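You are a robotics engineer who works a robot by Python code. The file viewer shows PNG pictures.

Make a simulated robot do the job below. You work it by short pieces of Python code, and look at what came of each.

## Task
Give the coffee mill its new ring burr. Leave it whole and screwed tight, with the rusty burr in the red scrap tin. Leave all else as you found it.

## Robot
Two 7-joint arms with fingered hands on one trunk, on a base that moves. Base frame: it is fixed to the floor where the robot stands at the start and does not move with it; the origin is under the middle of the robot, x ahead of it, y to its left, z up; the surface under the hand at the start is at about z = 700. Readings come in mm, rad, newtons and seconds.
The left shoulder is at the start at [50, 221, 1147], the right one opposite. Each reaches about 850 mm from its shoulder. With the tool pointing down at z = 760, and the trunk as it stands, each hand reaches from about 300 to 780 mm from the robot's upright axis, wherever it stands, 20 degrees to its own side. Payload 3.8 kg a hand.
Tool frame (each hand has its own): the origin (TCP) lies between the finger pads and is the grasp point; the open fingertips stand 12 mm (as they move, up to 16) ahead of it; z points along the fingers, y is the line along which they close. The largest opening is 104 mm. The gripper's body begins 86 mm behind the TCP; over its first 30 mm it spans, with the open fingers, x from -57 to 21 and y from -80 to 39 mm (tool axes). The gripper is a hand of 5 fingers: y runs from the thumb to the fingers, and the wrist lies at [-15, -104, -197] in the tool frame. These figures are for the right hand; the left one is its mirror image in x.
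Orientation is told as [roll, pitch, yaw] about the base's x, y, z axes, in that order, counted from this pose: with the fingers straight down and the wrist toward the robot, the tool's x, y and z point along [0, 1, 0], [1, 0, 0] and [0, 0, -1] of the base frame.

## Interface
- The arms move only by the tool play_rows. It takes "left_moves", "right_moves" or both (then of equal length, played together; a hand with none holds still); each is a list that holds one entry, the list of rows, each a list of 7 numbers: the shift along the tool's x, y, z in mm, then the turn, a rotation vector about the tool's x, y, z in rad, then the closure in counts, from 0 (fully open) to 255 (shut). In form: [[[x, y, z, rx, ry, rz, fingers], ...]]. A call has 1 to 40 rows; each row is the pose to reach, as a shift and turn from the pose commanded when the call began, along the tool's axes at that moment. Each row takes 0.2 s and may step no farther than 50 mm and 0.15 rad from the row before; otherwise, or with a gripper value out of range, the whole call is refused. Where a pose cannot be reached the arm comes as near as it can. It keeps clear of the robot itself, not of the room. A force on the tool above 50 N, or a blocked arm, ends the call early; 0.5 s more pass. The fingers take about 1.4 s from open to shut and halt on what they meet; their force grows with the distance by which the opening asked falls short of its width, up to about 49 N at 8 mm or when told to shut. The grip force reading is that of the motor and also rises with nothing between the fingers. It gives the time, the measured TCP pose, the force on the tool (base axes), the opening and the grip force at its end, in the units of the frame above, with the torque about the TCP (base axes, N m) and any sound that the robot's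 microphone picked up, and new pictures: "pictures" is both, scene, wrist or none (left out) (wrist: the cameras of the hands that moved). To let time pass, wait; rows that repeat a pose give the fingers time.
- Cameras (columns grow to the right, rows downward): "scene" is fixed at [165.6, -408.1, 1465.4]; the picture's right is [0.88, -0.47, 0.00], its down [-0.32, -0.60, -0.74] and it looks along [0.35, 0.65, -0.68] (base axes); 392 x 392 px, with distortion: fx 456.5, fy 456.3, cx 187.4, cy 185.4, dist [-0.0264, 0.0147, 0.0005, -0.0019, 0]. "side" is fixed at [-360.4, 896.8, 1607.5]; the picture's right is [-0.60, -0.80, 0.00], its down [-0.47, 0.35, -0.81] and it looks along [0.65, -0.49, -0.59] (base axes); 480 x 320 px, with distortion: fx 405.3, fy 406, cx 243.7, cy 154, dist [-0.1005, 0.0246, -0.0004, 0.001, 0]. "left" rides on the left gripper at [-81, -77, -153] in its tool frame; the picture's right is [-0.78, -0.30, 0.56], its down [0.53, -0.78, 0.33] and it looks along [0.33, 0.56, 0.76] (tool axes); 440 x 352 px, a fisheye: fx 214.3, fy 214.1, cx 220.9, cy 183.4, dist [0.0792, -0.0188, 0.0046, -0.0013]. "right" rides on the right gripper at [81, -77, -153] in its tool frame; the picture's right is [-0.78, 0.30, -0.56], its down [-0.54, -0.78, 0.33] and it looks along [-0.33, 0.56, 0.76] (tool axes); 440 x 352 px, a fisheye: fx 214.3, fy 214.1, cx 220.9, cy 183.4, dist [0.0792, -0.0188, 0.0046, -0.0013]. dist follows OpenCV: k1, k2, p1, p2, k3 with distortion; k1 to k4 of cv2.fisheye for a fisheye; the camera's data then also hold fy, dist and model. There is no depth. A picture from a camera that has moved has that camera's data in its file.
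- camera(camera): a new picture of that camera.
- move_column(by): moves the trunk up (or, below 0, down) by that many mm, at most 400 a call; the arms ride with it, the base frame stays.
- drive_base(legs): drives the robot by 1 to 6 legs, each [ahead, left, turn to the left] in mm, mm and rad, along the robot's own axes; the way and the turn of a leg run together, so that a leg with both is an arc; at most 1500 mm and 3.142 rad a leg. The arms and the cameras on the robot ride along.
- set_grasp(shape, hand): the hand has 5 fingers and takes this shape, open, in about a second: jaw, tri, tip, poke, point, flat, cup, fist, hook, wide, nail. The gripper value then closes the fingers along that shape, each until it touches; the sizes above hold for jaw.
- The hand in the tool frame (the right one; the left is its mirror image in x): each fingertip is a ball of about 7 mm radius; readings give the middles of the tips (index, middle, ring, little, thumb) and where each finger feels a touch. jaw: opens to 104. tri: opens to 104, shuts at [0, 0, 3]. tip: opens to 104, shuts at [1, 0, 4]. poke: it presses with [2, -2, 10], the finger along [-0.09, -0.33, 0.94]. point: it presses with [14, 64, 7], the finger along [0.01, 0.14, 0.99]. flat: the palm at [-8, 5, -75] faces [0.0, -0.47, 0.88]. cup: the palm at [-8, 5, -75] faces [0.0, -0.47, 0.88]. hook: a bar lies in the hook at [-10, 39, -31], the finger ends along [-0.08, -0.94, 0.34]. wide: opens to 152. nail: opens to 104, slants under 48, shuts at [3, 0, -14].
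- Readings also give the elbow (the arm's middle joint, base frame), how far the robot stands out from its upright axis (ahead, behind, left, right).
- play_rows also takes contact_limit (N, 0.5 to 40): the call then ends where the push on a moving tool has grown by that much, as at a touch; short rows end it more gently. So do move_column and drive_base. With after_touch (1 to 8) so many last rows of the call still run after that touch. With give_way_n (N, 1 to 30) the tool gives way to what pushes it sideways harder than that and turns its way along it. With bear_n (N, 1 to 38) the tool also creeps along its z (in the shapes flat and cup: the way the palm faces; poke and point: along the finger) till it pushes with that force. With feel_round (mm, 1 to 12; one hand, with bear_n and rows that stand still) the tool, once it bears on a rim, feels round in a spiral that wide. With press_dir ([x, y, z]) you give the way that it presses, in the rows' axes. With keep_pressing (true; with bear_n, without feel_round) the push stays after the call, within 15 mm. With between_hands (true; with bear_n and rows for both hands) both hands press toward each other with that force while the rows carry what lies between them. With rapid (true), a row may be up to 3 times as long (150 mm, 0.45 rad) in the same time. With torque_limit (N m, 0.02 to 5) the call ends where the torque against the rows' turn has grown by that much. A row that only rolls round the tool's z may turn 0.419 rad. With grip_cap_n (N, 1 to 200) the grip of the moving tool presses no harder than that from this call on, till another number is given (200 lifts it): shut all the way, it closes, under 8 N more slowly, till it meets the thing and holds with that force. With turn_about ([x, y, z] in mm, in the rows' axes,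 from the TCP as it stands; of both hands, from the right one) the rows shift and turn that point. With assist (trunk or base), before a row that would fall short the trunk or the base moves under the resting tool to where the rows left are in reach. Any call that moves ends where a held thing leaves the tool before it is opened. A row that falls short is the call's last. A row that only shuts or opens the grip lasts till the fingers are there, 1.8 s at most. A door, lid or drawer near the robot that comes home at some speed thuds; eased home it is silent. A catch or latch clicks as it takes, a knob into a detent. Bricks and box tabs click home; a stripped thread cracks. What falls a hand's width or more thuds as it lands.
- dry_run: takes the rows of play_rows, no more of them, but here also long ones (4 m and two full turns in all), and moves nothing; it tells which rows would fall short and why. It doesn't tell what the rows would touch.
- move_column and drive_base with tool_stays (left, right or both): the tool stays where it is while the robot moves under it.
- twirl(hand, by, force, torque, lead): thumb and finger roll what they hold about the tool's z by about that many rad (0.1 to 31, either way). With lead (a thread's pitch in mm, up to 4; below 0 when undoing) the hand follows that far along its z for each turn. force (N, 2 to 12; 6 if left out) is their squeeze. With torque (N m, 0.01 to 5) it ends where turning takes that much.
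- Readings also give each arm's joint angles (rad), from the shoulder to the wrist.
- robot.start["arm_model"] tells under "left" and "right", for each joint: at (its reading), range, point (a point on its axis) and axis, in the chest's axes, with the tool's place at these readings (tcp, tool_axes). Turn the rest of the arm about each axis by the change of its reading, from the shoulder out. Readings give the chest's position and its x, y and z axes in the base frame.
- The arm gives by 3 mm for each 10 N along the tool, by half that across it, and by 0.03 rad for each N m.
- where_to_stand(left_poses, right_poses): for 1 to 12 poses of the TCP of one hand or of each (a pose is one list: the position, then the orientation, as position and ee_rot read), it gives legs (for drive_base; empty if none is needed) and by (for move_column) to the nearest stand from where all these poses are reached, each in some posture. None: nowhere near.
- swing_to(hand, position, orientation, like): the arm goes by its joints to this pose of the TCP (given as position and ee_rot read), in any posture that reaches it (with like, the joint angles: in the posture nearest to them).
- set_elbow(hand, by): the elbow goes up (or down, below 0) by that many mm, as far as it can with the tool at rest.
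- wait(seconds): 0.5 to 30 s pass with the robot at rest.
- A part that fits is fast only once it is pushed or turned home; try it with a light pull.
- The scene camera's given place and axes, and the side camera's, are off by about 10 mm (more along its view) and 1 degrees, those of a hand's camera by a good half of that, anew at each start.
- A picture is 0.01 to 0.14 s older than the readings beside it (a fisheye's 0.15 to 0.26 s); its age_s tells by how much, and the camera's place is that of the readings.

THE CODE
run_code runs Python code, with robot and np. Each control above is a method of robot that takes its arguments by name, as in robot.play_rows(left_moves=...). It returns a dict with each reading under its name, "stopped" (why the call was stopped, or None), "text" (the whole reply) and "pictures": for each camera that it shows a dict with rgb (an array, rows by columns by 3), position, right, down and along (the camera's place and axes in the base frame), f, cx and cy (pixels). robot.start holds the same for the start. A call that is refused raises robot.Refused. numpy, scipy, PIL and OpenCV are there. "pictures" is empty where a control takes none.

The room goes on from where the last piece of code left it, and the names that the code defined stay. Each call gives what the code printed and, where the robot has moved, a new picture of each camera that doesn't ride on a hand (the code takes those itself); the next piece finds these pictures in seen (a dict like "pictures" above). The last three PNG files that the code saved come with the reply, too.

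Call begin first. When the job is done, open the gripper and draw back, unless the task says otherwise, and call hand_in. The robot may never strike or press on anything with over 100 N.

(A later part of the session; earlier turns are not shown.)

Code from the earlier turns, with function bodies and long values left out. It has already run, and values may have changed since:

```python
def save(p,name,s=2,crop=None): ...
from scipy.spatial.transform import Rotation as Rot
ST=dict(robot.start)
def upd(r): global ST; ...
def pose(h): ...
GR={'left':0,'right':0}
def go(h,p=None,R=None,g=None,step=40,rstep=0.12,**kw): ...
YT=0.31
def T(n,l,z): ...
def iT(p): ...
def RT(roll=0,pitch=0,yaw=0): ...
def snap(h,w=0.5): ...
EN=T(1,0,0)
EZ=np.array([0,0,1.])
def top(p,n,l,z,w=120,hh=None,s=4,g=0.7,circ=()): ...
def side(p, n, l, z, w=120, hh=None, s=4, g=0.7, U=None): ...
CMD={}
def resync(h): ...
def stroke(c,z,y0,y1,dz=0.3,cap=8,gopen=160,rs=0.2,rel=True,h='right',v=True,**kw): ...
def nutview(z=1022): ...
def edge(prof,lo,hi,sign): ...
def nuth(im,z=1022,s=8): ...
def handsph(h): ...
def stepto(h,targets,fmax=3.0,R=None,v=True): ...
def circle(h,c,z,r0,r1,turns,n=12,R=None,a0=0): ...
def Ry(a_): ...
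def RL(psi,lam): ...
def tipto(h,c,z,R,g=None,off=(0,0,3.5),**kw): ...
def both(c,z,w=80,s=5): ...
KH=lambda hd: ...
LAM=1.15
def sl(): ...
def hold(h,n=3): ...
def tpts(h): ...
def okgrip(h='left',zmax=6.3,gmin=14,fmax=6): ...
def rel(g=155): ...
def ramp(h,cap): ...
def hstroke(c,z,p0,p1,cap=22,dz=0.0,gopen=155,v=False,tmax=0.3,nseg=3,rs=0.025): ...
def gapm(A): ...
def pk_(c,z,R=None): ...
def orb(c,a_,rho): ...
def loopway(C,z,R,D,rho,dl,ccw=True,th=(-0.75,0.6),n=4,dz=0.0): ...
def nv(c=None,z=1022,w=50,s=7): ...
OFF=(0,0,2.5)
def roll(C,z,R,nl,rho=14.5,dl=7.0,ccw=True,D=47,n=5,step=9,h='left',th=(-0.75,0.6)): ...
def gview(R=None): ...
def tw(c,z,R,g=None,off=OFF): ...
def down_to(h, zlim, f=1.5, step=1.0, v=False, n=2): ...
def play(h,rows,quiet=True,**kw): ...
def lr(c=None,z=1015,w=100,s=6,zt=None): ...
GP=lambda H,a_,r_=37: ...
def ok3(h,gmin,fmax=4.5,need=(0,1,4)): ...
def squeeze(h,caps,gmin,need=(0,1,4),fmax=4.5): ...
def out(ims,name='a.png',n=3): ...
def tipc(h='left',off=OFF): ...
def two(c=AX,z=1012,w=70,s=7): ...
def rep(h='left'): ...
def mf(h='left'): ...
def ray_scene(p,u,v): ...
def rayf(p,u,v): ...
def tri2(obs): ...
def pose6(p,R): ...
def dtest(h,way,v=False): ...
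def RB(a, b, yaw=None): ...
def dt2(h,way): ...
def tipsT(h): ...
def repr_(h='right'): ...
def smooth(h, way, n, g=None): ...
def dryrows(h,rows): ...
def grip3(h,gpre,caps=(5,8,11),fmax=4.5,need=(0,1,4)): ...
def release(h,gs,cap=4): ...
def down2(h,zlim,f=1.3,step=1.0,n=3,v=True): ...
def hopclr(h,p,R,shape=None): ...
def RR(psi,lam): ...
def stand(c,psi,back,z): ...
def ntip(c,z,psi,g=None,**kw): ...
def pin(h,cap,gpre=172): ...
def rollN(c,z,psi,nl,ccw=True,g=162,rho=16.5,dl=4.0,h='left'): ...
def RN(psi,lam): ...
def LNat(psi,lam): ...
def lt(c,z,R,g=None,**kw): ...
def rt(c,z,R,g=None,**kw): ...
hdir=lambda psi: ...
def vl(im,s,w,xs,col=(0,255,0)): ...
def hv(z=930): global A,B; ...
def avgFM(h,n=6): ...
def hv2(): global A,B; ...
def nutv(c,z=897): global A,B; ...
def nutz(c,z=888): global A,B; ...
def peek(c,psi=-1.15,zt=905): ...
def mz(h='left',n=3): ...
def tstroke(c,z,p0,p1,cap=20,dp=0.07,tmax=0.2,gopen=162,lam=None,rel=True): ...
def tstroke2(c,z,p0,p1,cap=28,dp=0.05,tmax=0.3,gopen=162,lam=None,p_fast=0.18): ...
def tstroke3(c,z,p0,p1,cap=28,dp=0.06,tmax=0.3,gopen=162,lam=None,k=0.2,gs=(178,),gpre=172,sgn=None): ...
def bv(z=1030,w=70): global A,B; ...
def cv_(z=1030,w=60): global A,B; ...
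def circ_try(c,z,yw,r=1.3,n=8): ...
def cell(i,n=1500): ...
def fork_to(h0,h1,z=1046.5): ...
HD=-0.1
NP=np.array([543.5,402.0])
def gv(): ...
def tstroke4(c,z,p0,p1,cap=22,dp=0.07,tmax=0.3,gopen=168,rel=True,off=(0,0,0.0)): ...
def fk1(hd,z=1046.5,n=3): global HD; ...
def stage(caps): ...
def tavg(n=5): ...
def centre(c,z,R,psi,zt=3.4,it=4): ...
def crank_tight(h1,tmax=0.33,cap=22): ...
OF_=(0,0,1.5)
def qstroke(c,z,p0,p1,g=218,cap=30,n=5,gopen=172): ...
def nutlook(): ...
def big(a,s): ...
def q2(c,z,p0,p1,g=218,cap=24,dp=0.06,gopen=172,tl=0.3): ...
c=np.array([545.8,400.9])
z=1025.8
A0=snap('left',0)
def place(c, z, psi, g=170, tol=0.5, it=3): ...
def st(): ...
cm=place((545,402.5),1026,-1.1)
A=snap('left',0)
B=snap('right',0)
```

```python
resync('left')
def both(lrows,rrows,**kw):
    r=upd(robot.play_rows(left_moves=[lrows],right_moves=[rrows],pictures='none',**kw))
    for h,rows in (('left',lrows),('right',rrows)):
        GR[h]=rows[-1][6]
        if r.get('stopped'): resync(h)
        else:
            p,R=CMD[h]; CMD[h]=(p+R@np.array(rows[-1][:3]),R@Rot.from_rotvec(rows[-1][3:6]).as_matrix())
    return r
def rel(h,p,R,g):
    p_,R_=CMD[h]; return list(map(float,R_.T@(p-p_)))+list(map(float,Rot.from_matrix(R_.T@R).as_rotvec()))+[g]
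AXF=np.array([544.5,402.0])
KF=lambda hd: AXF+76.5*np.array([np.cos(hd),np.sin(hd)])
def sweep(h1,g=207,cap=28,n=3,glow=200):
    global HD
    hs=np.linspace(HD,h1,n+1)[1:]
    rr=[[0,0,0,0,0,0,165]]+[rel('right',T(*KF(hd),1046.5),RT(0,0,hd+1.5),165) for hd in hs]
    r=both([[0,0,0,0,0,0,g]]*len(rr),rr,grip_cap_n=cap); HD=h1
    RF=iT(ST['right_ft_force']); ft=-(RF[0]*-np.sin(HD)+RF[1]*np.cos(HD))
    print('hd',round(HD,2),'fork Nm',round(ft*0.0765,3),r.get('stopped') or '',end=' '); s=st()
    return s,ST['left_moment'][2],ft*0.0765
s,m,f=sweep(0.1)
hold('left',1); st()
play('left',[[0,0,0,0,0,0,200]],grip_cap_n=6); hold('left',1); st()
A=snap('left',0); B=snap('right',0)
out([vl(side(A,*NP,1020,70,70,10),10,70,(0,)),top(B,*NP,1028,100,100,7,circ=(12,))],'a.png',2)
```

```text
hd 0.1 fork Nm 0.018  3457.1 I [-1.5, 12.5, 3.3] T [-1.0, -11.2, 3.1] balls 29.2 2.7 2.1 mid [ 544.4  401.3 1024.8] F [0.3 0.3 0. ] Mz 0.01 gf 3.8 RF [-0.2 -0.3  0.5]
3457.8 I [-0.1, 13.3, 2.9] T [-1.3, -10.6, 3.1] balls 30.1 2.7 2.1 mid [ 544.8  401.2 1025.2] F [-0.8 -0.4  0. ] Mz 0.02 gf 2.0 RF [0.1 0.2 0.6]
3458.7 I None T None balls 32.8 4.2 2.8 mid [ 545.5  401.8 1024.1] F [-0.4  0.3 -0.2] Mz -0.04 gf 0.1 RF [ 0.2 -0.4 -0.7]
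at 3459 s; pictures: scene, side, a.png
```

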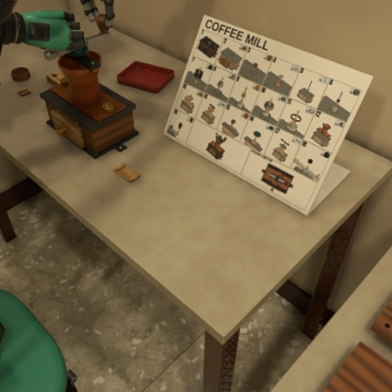

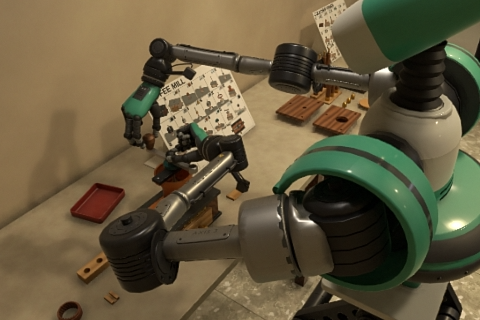

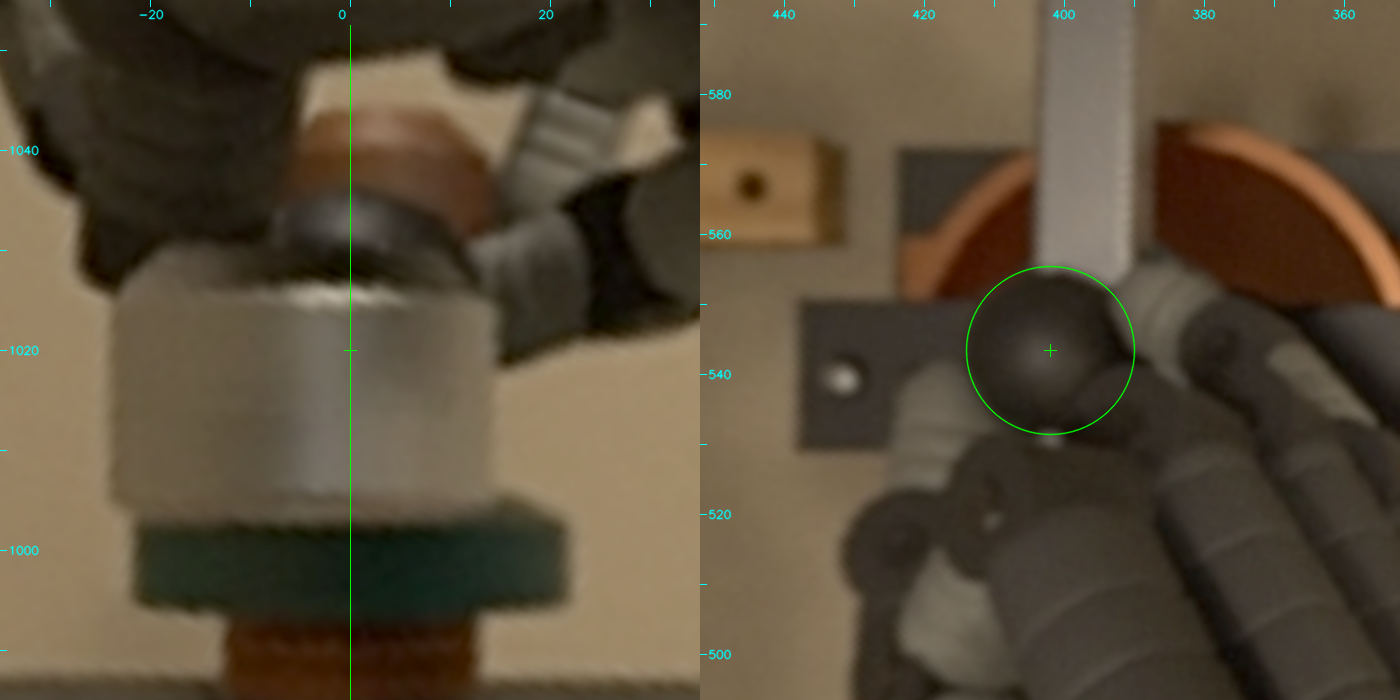

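```python
def st2():
    t=tpts('left'); f=ST['left_fingertips']
    print(ST['time_s'],'g',GR['left'],'gap',ST['left_finger_gap'],'gf',ST['left_grip_force'],'I',f[0],t[0],'T',f[4],t[4],'others',t[1:4],'F',mf('left').round(1),'R',[(i,x) for i,x in enumerate(tpts('right')) if x is not None])
hold('left',2); st2()
play('left',[[0,0,0,0,0,0,185]],grip_cap_n=6); hold('left',2); st2()
for g in (194,198,202,206):
    play('left',[[0,0,0,0,0,0,g]],grip_cap_n=6); hold('left',2); st2()
print(ST['text'])
```

```text
3459.2 g 200 gap 19.7 gf 0.1 I [-0.3, 17.2, 4.2] None T [-1.1, -15.6, 2.8] None others [None, None, None] F [-0.1 -0.2  0.1] R []
3460.9 g 185 gap 29.8 gf 0.1 I [-0.7, 20.7, 4.0] None T [0.1, -21.8, 3.4] None others [None, None, None] F [ 0.4 -0.2  0.2] R []
3462.7 g 194 gap 23.5 gf 1.5 I [-0.1, 18.8, 3.7] [-0.6, 13.1, 3.1] T [0.3, -18.3, 2.2] [0.1, -11.4, 3.1] others [None, None, None] F [ 0.  -0.3  0.2] R []
3463.9 g 198 gap 24.3 gf 0.1 I [0.4, 18.9, 4.2] None T [-0.5, -19.1, 3.2] None others [None, None, None] F [ 0.2 -0.2  0. ] R []
3465.0 g 202 gap 21.4 gf 0.0 I [0.7, 18.6, 4.4] [-0.1, 13.2, 3.9] T [-0.3, -18.7, 2.7] None others [None, None, None] F [ 0.  -0.3 -0.1] R []
3466.6 g 206 gap 22.4 gf 3.7 I [-0.3, 16.8, 4.5] [-0.1, 13.2, 2.3] T [-0.3, -18.7, 2.7] [1.7, -11.8, 4.0] others [None, None, None] F [ 0.3 -0.6  0.1] R []
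time_s: 3466.6
left_position: [394.5, 547.6, 1025.8]
left_ee_rot: [1.154, 0.001, -0.785]
left_ft_force: [0.0, -1.1, 0.9]
left_mean force: [0.43, -0.5, 0.08]
left_moment: [-0.04, 0.02, 0.02]
left_finger_gap: 22.4
left_grip_force: 3.7
left_shape: tip
left_fingertips: [[-0.3, 16.8, 4.5], [7.7, -3.9, -47.3], [25.1, -6.4, -55.2], [36.6, -8.4, -60.6], [-0.3, -18.7, 2.7]]
left_touch: [[-0.1, 13.2, 2.3], -, -, -, [1.7, -11.8, 4.0]]
left_joint angles: [1.246, 0.515, -1.621, 1.939, -0.066, -1.225, 0.243]
left_elbow: [40.0, 779.1, 1161.9]
right_position: [466.7, 575.7, 1047.9]
right_ee_rot: [-0.003, 0.006, 1.859]
right_ft_force: [0.1, 0.4, 0.8]
right_mean force: [0.09, 0.14, 0.16]
right_moment: [-0.01, -0.02, -0.01]
right_finger_gap: 36.9
right_grip_force: 0.1
right_shape: tri
right_fingertips: [[8.8, 24.7, 3.9], [-7.3, 26.0, 4.0], [-25.1, -7.4, -55.4], [-35.9, -8.1, -61.7], [-0.1, -27.1, 2.7]]
right_joint angles: [1.508, -0.115, -0.873, 0.23, 1.466, -1.422, -1.292]
right_elbow: [227.0, 313.8, 1248.6]
left joints allow a turn about the tool's z of: [1.92, -2.443]
trunk travel left (down, up): [-332.0, 125.0]
robot x, y, heading: [-118.7, 377.4, 0.313]
stands out: [682.0, 350.0, 395.0, 362.0]
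chest position: [-134.4, 371.0, 1262.4]
chest axes: [[0.9515, 0.3046, -0.0421], [-0.3049, 0.9524, 0.0], [0.0401, 0.0128, 0.9991]]
at 3467 s; pictures: scene, side
```

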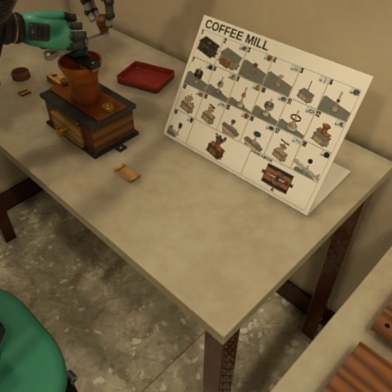

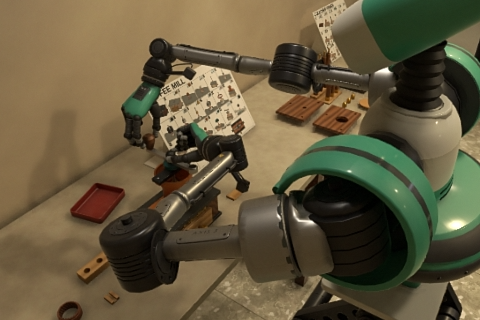

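```python
ims=[]
for cap in (6,9,13,17):
    play('left',[[0,0,0,0,0,0,255]]*2,grip_cap_n=cap); st2()
    B=snap('right',0); ims.append(top(B,*NP,1025,60,60,10,circ=(12,)))
    f=ST['left_fingertips']; t=tpts('left')
    if f[0][1]-f[4][1]<31 or t[0] is None or t[4] is None or abs((t[0][2]+t[4][2])/2-3.2)>1.6: print('halt'); break
play('left',[[0,0,0,0,0,0,255]]*2,grip_cap_n=5); st2()
B=snap('right',0); ims.append(top(B,*NP,1025,60,60,10,circ=(12,)))
play('left',[[0,0,0,0,0,0,180]]); hold('left',2); st2()
B=snap('right',0); ims.append(top(B,*NP,1025,60,60,10,circ=(12,)))
out(ims,'a.png',3)
```

```text
3467.5 g 255 gap 20.7 gf 5.7 I [-0.3, 16.8, 4.5] [-0.1, 13.3, 2.6] T [-0.6, -16.9, 2.5] [-0.3, -11.8, 2.9] others [None, None, None] F [0.3 0.1 0. ] R []
3468.1 g 255 gap 19.0 gf 8.8 I [-0.3, 16.8, 4.5] [-1.5, 13.0, 3.3] T [-0.6, -16.9, 2.5] [0.5, -11.3, 3.9] others [None, None, None] F [ 0.1  0.  -0. ] R []
3468.6 g 255 gap 19.6 gf 13.1 I [-0.7, 16.4, 2.9] [-0.1, 13.3, 2.5] T [-0.6, -16.9, 2.5] [-0.6, -11.7, 3.0] others [None, None, None] F [ 0.6 -0.1 -0.1] R []
3469.2 g 255 gap 18.9 gf 16.2 I [-1.3, 16.3, 4.2] [-0.6, 13.1, 3.2] T [-0.5, -15.9, 3.3] [0.7, -11.2, 2.4] others [None, None, None] F [ 0.5  0.9 -0. ] R []
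3470.1 g 255 gap 18.9 gf 5.7 I [-0.5, 17.2, 3.9] [-1.6, 13.0, 3.9] T [0.3, -17.1, 3.3] [0.1, -12.1, 3.9] others [None, None, None] F [0.4 0.6 0.2] R []
3472.1 g 180 gap 28.3 gf 0.1 I [0.6, 22.2, 4.4] None T [-0.5, -23.6, 3.5] None others [None, None, None] F [-0.1  0.2  0. ] R []
at 3472 s; pictures: scene, side, a.png
```

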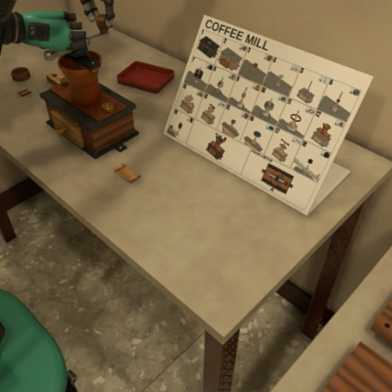

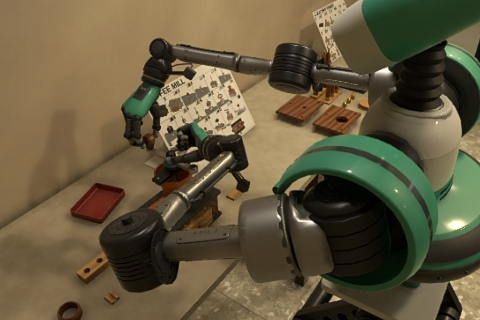

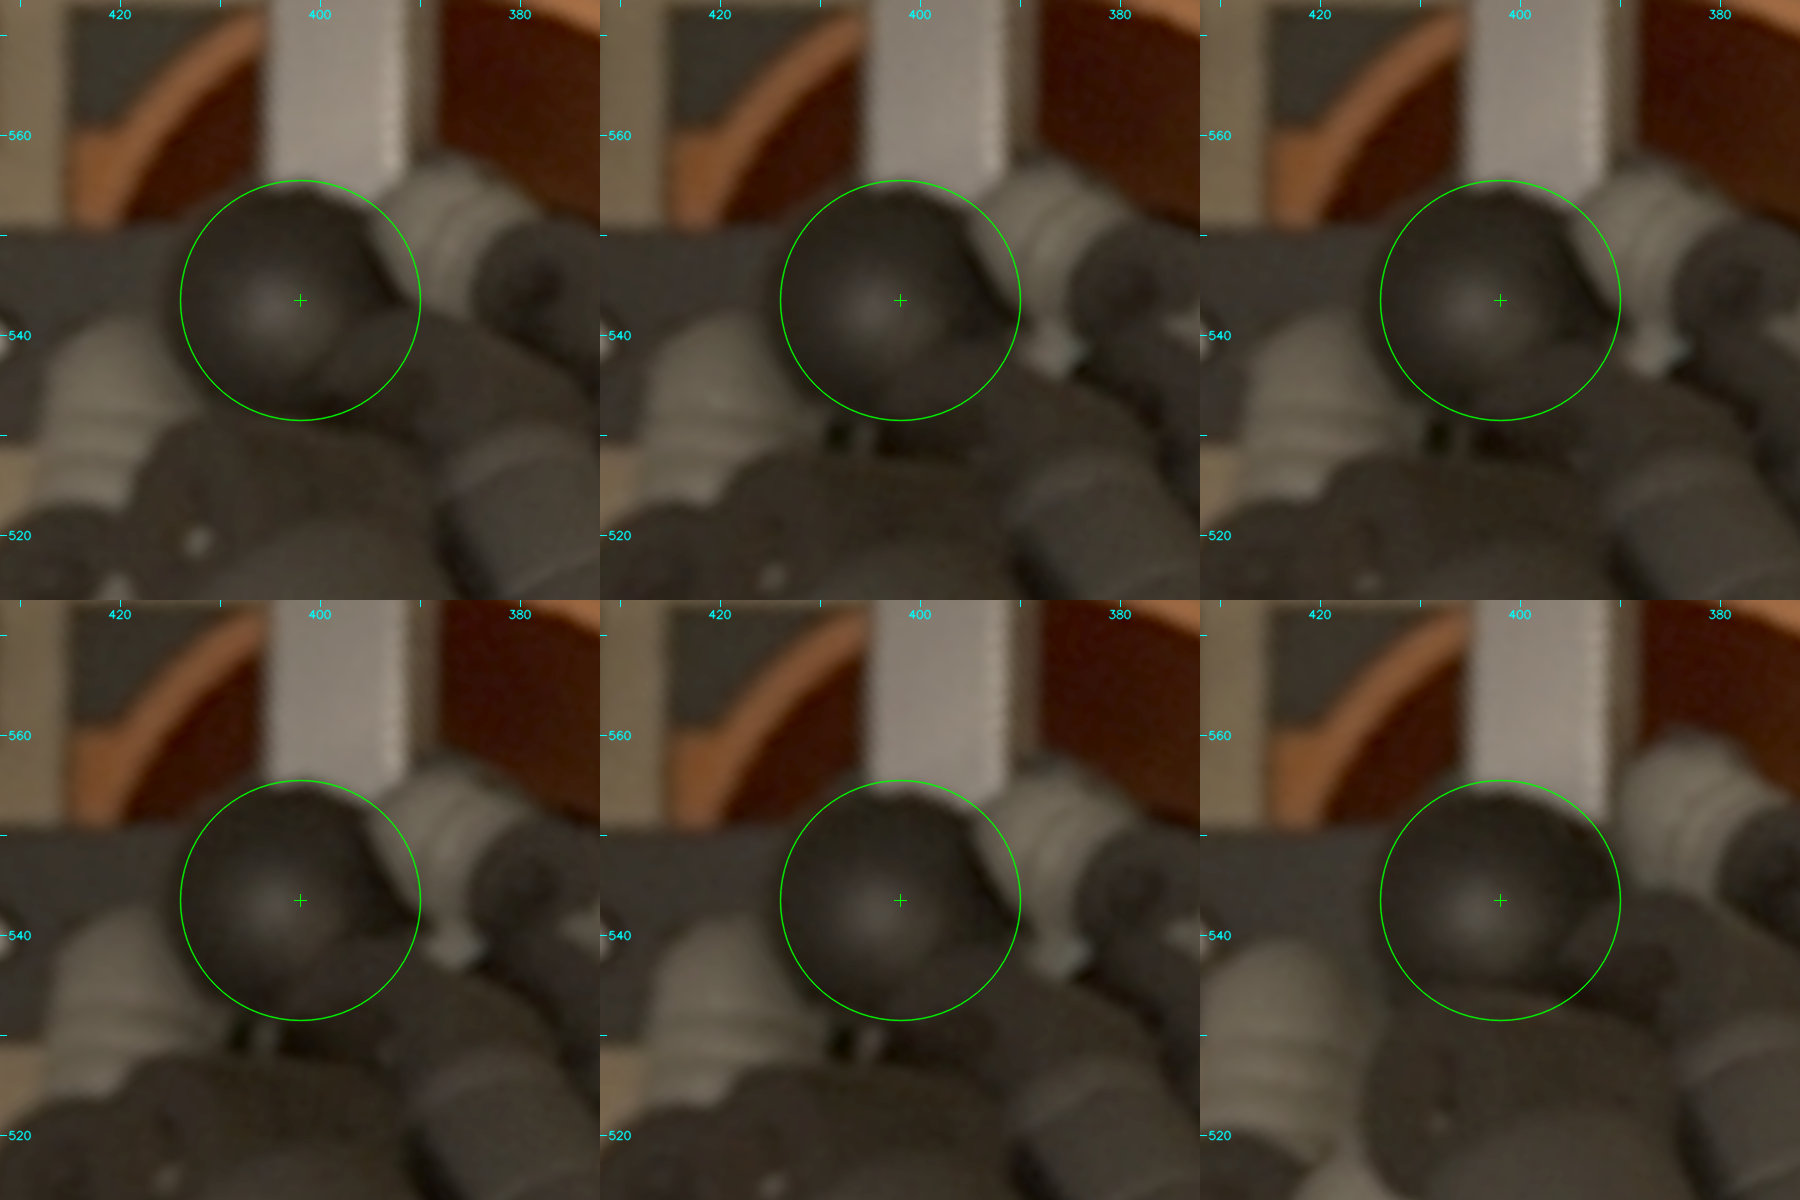

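```python
def s3(tag=''):
    t=tpts('left'); RF=mf('right'); ft=-(RF[0]*-np.sin(HD)+RF[1]*np.cos(HD))
    print(tag,'yaw',round(ST['left_ee_rot'][2]-YT,2),'Mz',ST['left_moment'][2],'fork',round(ft*0.0765,3),'gf',ST['left_grip_force'],'I',t[0],'T',t[4],'F',iT(ST['left_ft_force']).round(1),'tip',tipc().round(1),ST.get('stopped') or '')
    ok=t[0] is not None and t[4] is not None and t[0][1]-t[4][1]>21.5 and abs((t[0][2]+t[4][2])/2-3.1)<2.0 and np.linalg.norm(ST['left_ft_force'])<7 and not ST.get('stopped')
    return ok,ST['left_moment'][2],ft*0.0765
def stroke5(c,z,p0,p1,cap=20,dp=0.1,tmax=0.3):
    h='left'
    cm=place(c,z,p0,g=176)
    play(h,[[0,0,0,0,0,0,255]],grip_cap_n=5); hold(h,2); a=tavg(3); print('pre',None if a is None else a.round(1).tolist(),mf(h),tipc())
    best=0
    if a is not None and abs(a[:,2].mean()-3.0)<0.8:
        ok=True
        for cp in (10,cap):
            play(h,[[0,0,0,0,0,0,255]]*2,grip_cap_n=cp); ok,m,f=s3('cap%d'%cp)
            if not ok: break
        ps=p0
        while ok and ps>p1+1e-6:
            ps=max(p1,ps-(dp if best<0.15 else dp/2)); R=RL(ps,LAM)
            go(h,T(*cm)-R@np.array(OFF),R,255,rstep=0.05); ok,m,f=s3('psi%.2f'%ps); best=max(best,m)
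            if m>tmax: break
    play(h,[[0,0,0,0,0,0,255]],grip_cap_n=5); play(h,[[0,0,0,0,0,0,176]]); hold(h,2)
    return best
resync('left')
m=stroke5((544.5,402.3),1025.3,-0.85,-1.25)
A=snap('left',0); B=snap('right',0)
out([vl(side(A,*NP,1020,70,70,10),10,70,(0,)),top(B,*NP,1028,100,100,7,circ=(12,))],'a.png',2)
```

```text
pre [[0.0, 13.0, 4.0], [-0.8, -11.8, 2.3]] [ 0.6 -0.4 -0.2] [ 544.3  402.8 1025. ]
cap10 yaw -0.85 Mz 0.01 fork 0.033 gf 9.8 I [0.2, 13.1, 3.9] T [0.5, -12.2, 2.0] F [ 0.3  0.2 -1.2] tip [ 544.3  402.9 1025. ] 
cap20 yaw -0.86 Mz 0.12 fork -0.018 gf 20.0 I None T None F [-18.7  -8.2   5.8] tip [ 540.8  398.9 1027.9] 
   >> stopped in row 1 (left hand): the held thing left the tool; the commanded pose is now the measured one
at 3482 s; pictures: scene, side, a.png
```

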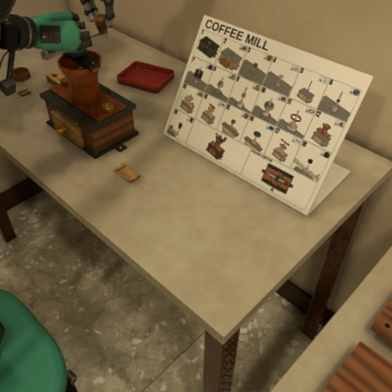

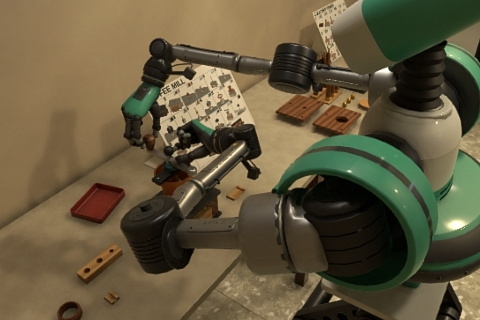

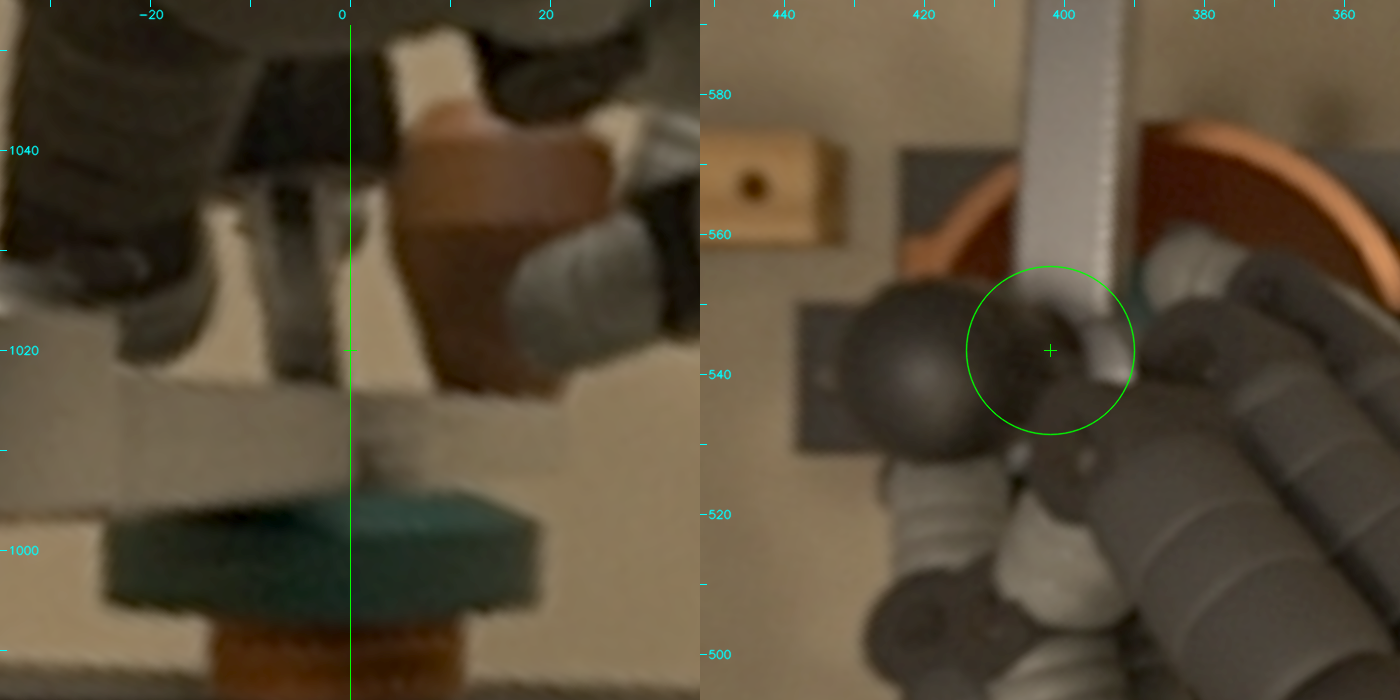

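```python
resync('left'); play('left',[[0,0,0,0,0,0,150]]); hold('left',1); rep()
p,R=CMD['left']; r=go('left',p-T(*(28*hdir(-0.85)),0)+EZ*3,R,150,step=8,contact_limit=2); hold('left',2); rep()
resync('left')
ims=[]
for ps in (-0.9,-1.5):
    r=go('left',*tw(np.array([543.3,405])-28*hdir(ps),1044,RL(ps,LAM))[:2],150,step=8,rstep=0.08,contact_limit=2); hold('left',3)
    A=snap('left',0); d=iT(T(*NP,0)-A['position']); print(np.round(d[:2]/np.linalg.norm(d[:2]),2).tolist(),iT(A['position']),tipc())
    ims.append(vl(side(A,*NP,1015,60,100,9),9,60,(0,)))
B=snap('right',0); ims.append(vl(side(B,*NP,1020,60,100,9),9,60,(0,))); print(iT(B['position']))
out(ims,'a.png')
```

```text
3482.8 tip [ 541.6  399.  1025.2] d [0.  0.1 0. ] F [-0.5 -0.2 -1. ] M [-0.  0.  0.] gap 41.8 gf 0.1 I [0.2, 28.0, 3.5] T [0.2, -28.4, 2.8] touch [] 
3484.9 tip [ 524.1  382.4 1028. ] d [ 3.6  1.9 -0.2] F [0.1 0.1 0.1] M [-0.  0.  0.] gap 41.8 gf 0.1 I [0.2, 28.0, 3.5] T [0.2, -28.4, 2.8] touch [] 
[0.96, 0.27] [ 333.   343.1 1028.2] [ 520.2  388.9 1043.3]
[0.95, -0.32] [ 334.4  472.9 1028.8] [ 514.   404.5 1044.6]
[ 532.7  334.9 1195.5]
at 3490 s; pictures: scene, side, a.png
```

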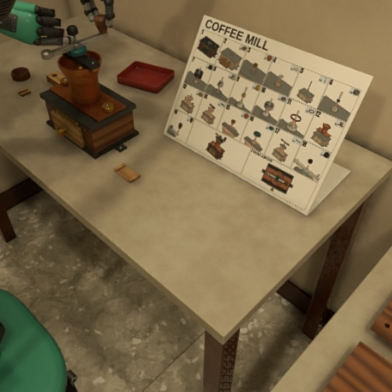

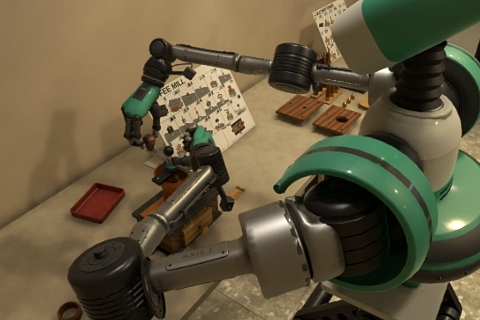

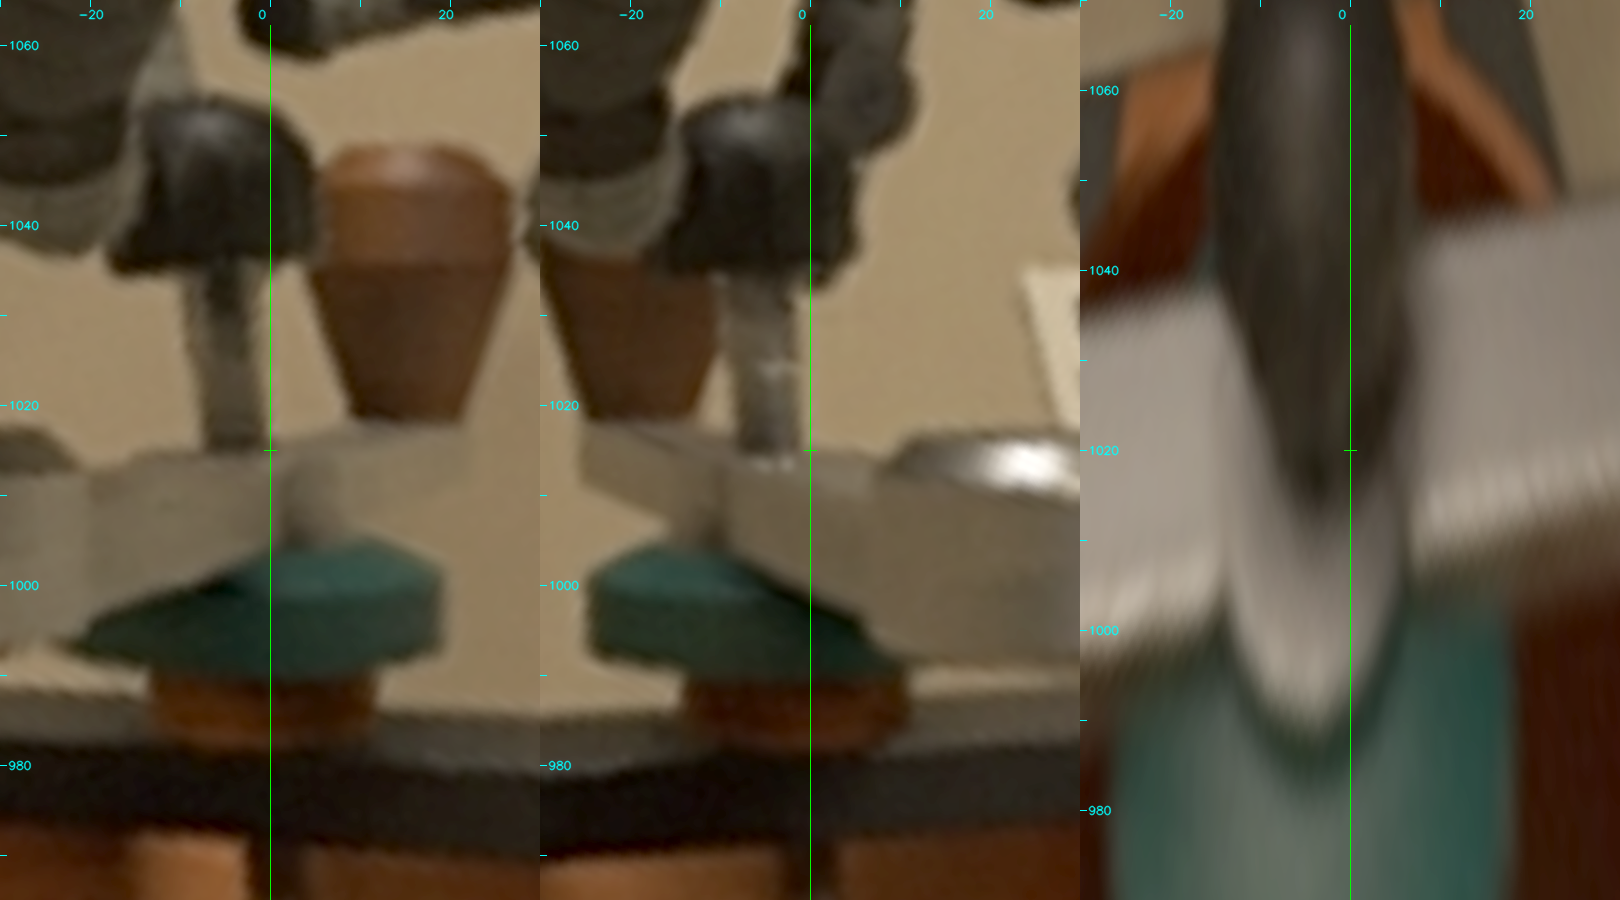

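```python
resync('left')
RP=RL(-1.5,LAM); NU=np.array([543.5,408.3])
r=tipto('left',NU,1043,RP,150,off=OFF,step=6,contact_limit=2); hold('left',2)
cm=place(NU,1043,-1.5,g=150); print(cm); rep()
A=snap('left',0); B=snap('right',0); ims=[vl(side(A,*NP,1030,70,70,9),9,70,(0,)),top(B,*NU,1042,70,70,9,circ=(12,))]
out(ims,'a.png')
```

```text
[ 542.4  408.5 1043.3]
3493.5 tip [ 543.   408.4 1042.6] d [ 0.6 -0.2 -0.7] F [0.6 0.9 0.4] M [-0. -0. -0.] gap 41.9 gf 0.0 I [0.2, 28.0, 3.5] T [0.2, -28.4, 2.8] touch []
at 3494 s; pictures: scene, side, a.png
```

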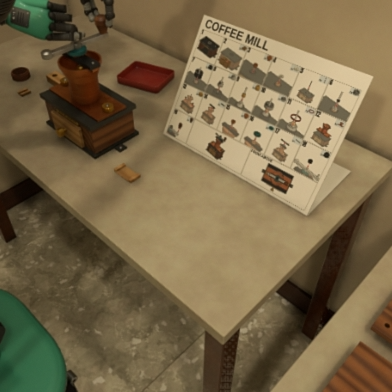

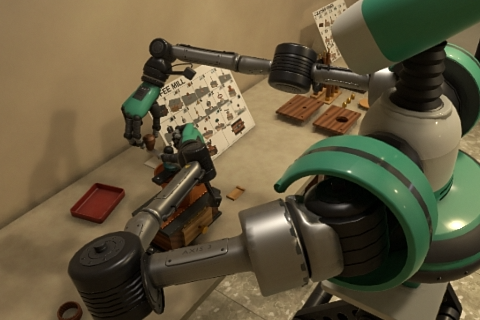

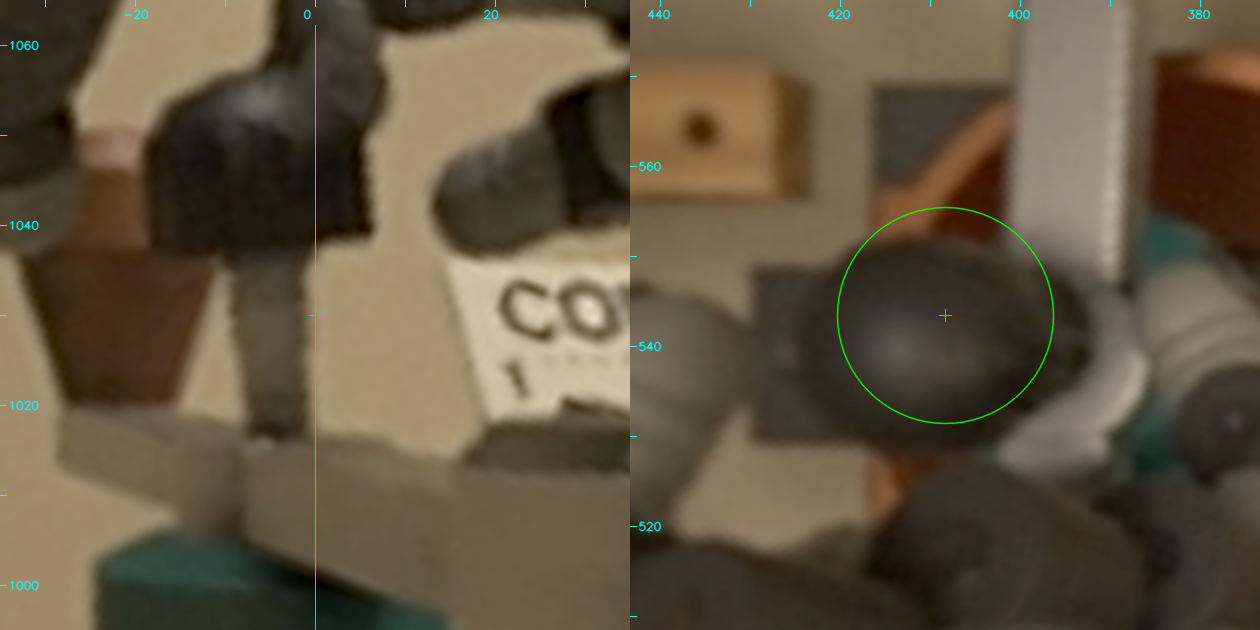

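```python
play('left',[[0,0,0,0,0,0,180]],grip_cap_n=4); play('left',[[0,0,0,0,0,0,255]],grip_cap_n=4); hold('left',3); a=tavg(3); print(a,mf('left')); rep()
t=tpts('left'); ims=[]
if t[0] is not None and t[4] is not None and t[0][1]-t[4][1]>20:
    for k,(dn,dl,dz) in enumerate([(0,0,1.2),(0.2,-1.6,1.2),(0.4,-3.2,1.2),(0.6,-4.7,1.2)]):
        go('left',T(*(cm+np.array([dn,dl,dz])))-RP@np.array(OFF),RP,step=1.5); hold('left',4); t=tpts('left')
        print(tipc(),mf('left'),t[0],t[4])
        if np.linalg.norm(mf('left')[:2])>4 or t[0] is None or t[4] is None: break
A=snap('left',0); B=snap('right',0); ims=[vl(side(A,*NP,1015,70,100,9),9,70,(0,)),top(B,*NP,1042,70,70,9,circ=(12,))]
out(ims,'a.png')
```

```text
[[ -2.1   9.9   3.7]
 [  1.2 -13.8   3. ]] [-0.7 -0.1  0.6]
3497.4 tip [ 542.9  408.3 1042.8] d [ 0.4 -0.2 -0.5] F [ 0.5 -0.1  0.6] M [-0.  0.  0.] gap 21.4 gf 4.0 I [-0.7, 16.6, 4.6] T [0.2, -20.0, 3.0] touch [(0, [-1.8, 9.7, 3.8]), (4, [1.4, -14.1, 2.9])] 
[ 543.1  407.5 1044.6] [-0.2 -0.1 -0.5] [-1.8, 10.2, 4.1] [0.7, -14.7, 2.8]
[ 543.5  405.7 1044.3] [0.1 0.3 0.1] [-1.4, 10.4, 3.5] [0.1, -13.6, 2.8]
[ 543.2  405.8 1044.2] [0.1 0.6 0.8] [-1.0, 9.7, 4.2] [-0.4, -14.4, 3.5]
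[ 542.5  403.6 1044.7] [0.2 1.2 0.7] [-1.1, 9.6, 3.9] [-0.2, -14.7, 3.1]
at 3504 s; pictures: scene, side, a.png
```

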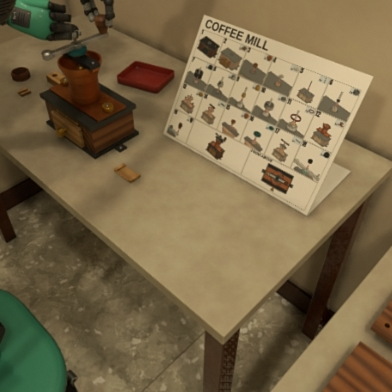

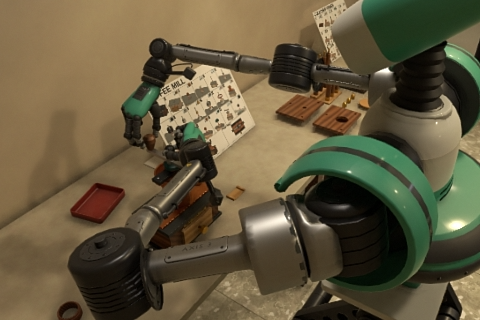

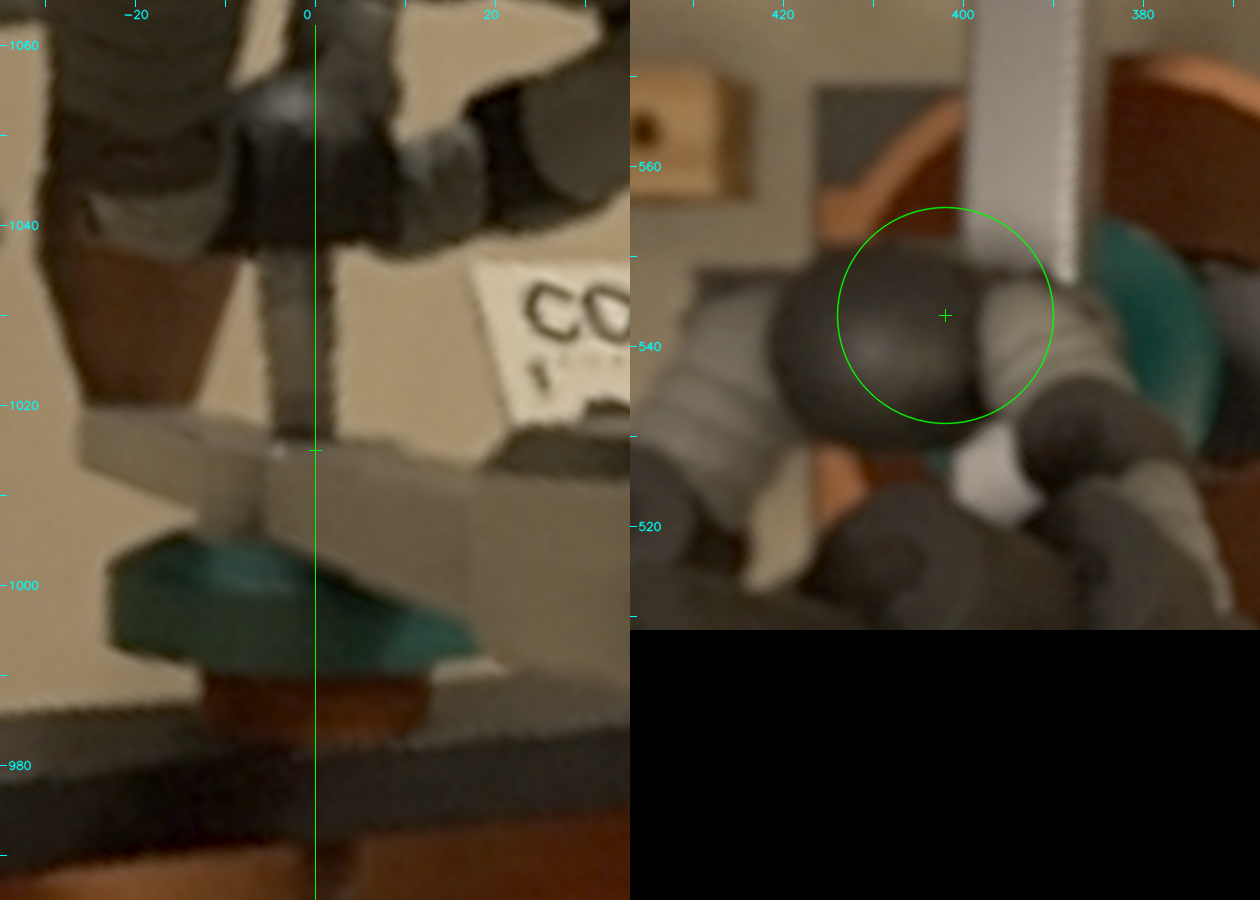

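```python
def mvn(d,n=4):
    go('left',T(*(cm+np.array(d,float)))-RP@np.array(OFF),RP,step=1.5); hold('left',n); t=tpts('left')
    print(d,tipc(),mf('left'),t[0],t[4]); return t[0] is not None and t[4] is not None and np.linalg.norm(mf('left'))<5
for d in [(0.6,-4.7,2.4),(0.8,-4.7,3.4),(1.2,-6.0,3.4),(1.6,-7.2,3.4)]:
    if not mvn(d): break
A=snap('left',0); B=snap('right',0); ims=[vl(side(A,*NP,1005,70,120,8),8,70,(0,)),vl(side(B,*NP,1005,70,120,8),8,70,(0,))]
out(ims,'a.png')
```

```text
(0.6, -4.7, 2.4) [ 542.8  405.1 1045.2] [ 0.1  0.2 -0.7] [-1.4, 10.5, 2.9] [0.2, -13.3, 3.5]
(0.8, -4.7, 3.4) [ 543.1  405.3 1045.6] [-0.5  0.2 -1.5] [-0.9, 9.9, 3.6] [-2.0, -13.4, 3.1]
(1.2, -6.0, 3.4) [ 543.7  403.2 1046.1] [-0.2  0.8 -1.5] [-1.9, 9.9, 2.6] [-1.2, -14.5, 3.3]
(1.6, -7.2, 3.4) [ 544.7  401.5 1044.6] [-0.8  1.   0.2] [-0.9, 9.8, 3.0] [-2.0, -14.7, 2.7]
at 3510 s; pictures: scene, side, a.png
```

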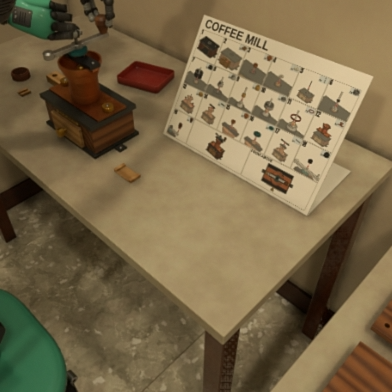

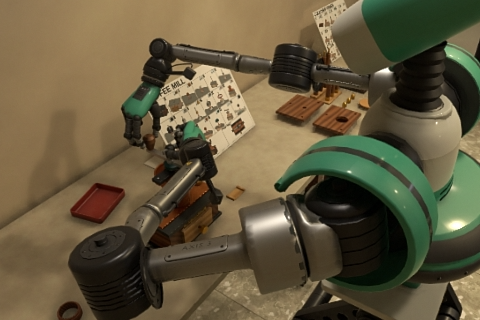

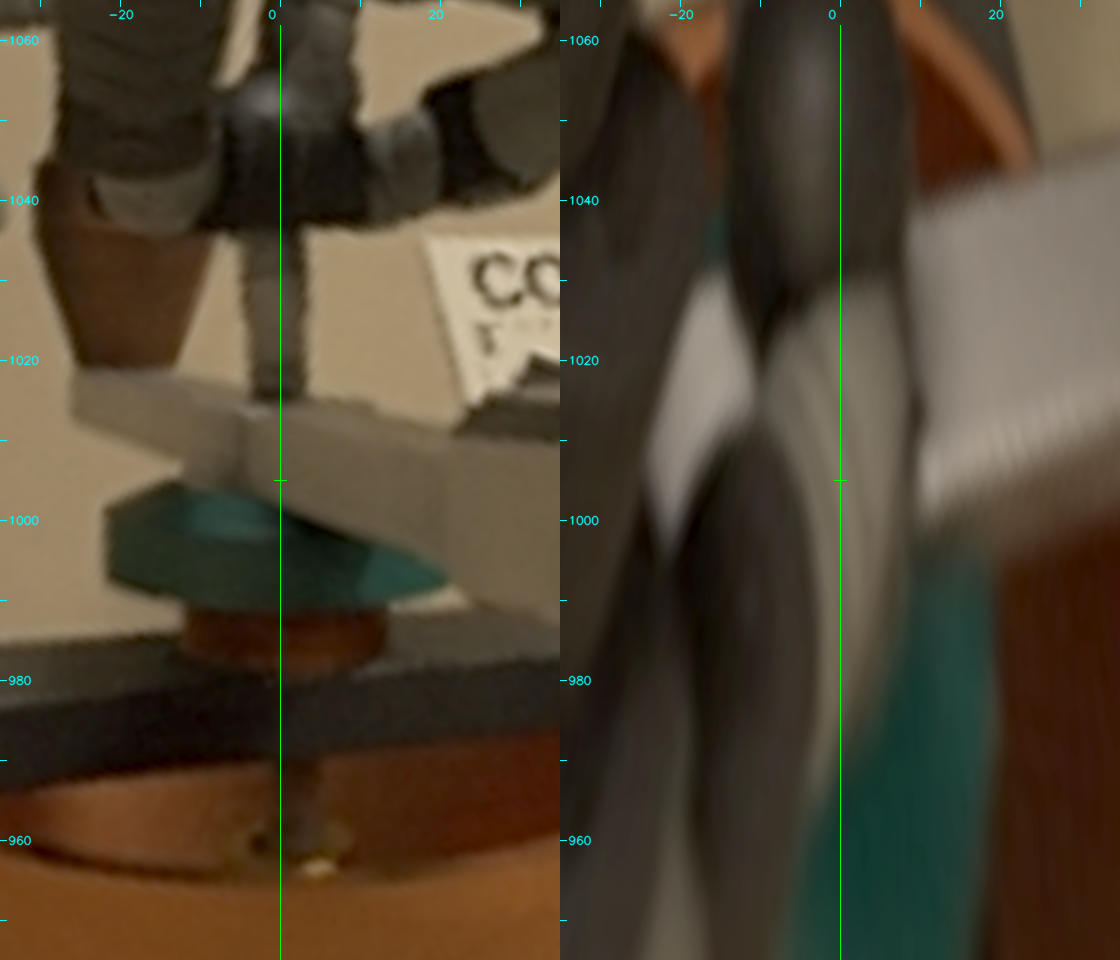

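```python
def Rn(a): return Rot.from_rotvec(EN*a).as_matrix()
def mvr(d,a,n=4):
    R=Rn(a)@RP
    go('left',T(*(cm+np.array(d,float)))-R@np.array(OFF),R,step=1.5,rstep=0.015); hold('left',n); t=tpts('left')
    print(d,a,tipc(),mf('left'),t[0],t[4]); return t[0] is not None and t[4] is not None and np.linalg.norm(mf('left'))<5
for d,a in [((1.6,-7.2,5.2),0),((1.6,-7.4,5.2),0.03),((1.6,-7.8,5.2),0.06)]:
    if not mvr(d,a): break
A=snap('left',0); B=snap('right',0); ims=[vl(side(A,*NP,1005,70,120,8),8,70,(0,)),vl(side(B,*NP,1005,70,120,8),8,70,(0,))]
out(ims,'a.png')
```

```text
(1.6, -7.2, 5.2) 0 [ 545.6  400.9 1046.2] [-0.3  0.  -2.3] [-1.1, 11.0, 4.5] [-1.3, -14.3, 3.1]
(1.6, -7.4, 5.2) 0.03 [ 545.9  400.5 1046.1] [-0.5  0.  -2.6] [-0.9, 11.4, 4.2] [-1.1, -13.9, 2.9]
(1.6, -7.8, 5.2) 0.06 [ 544.3  400.3 1047. ] [ 0.1  0.2 -2.4] [-0.9, 10.4, 4.0] [-1.9, -12.9, 3.6]
at 3515 s; pictures: scene, side, a.png
```

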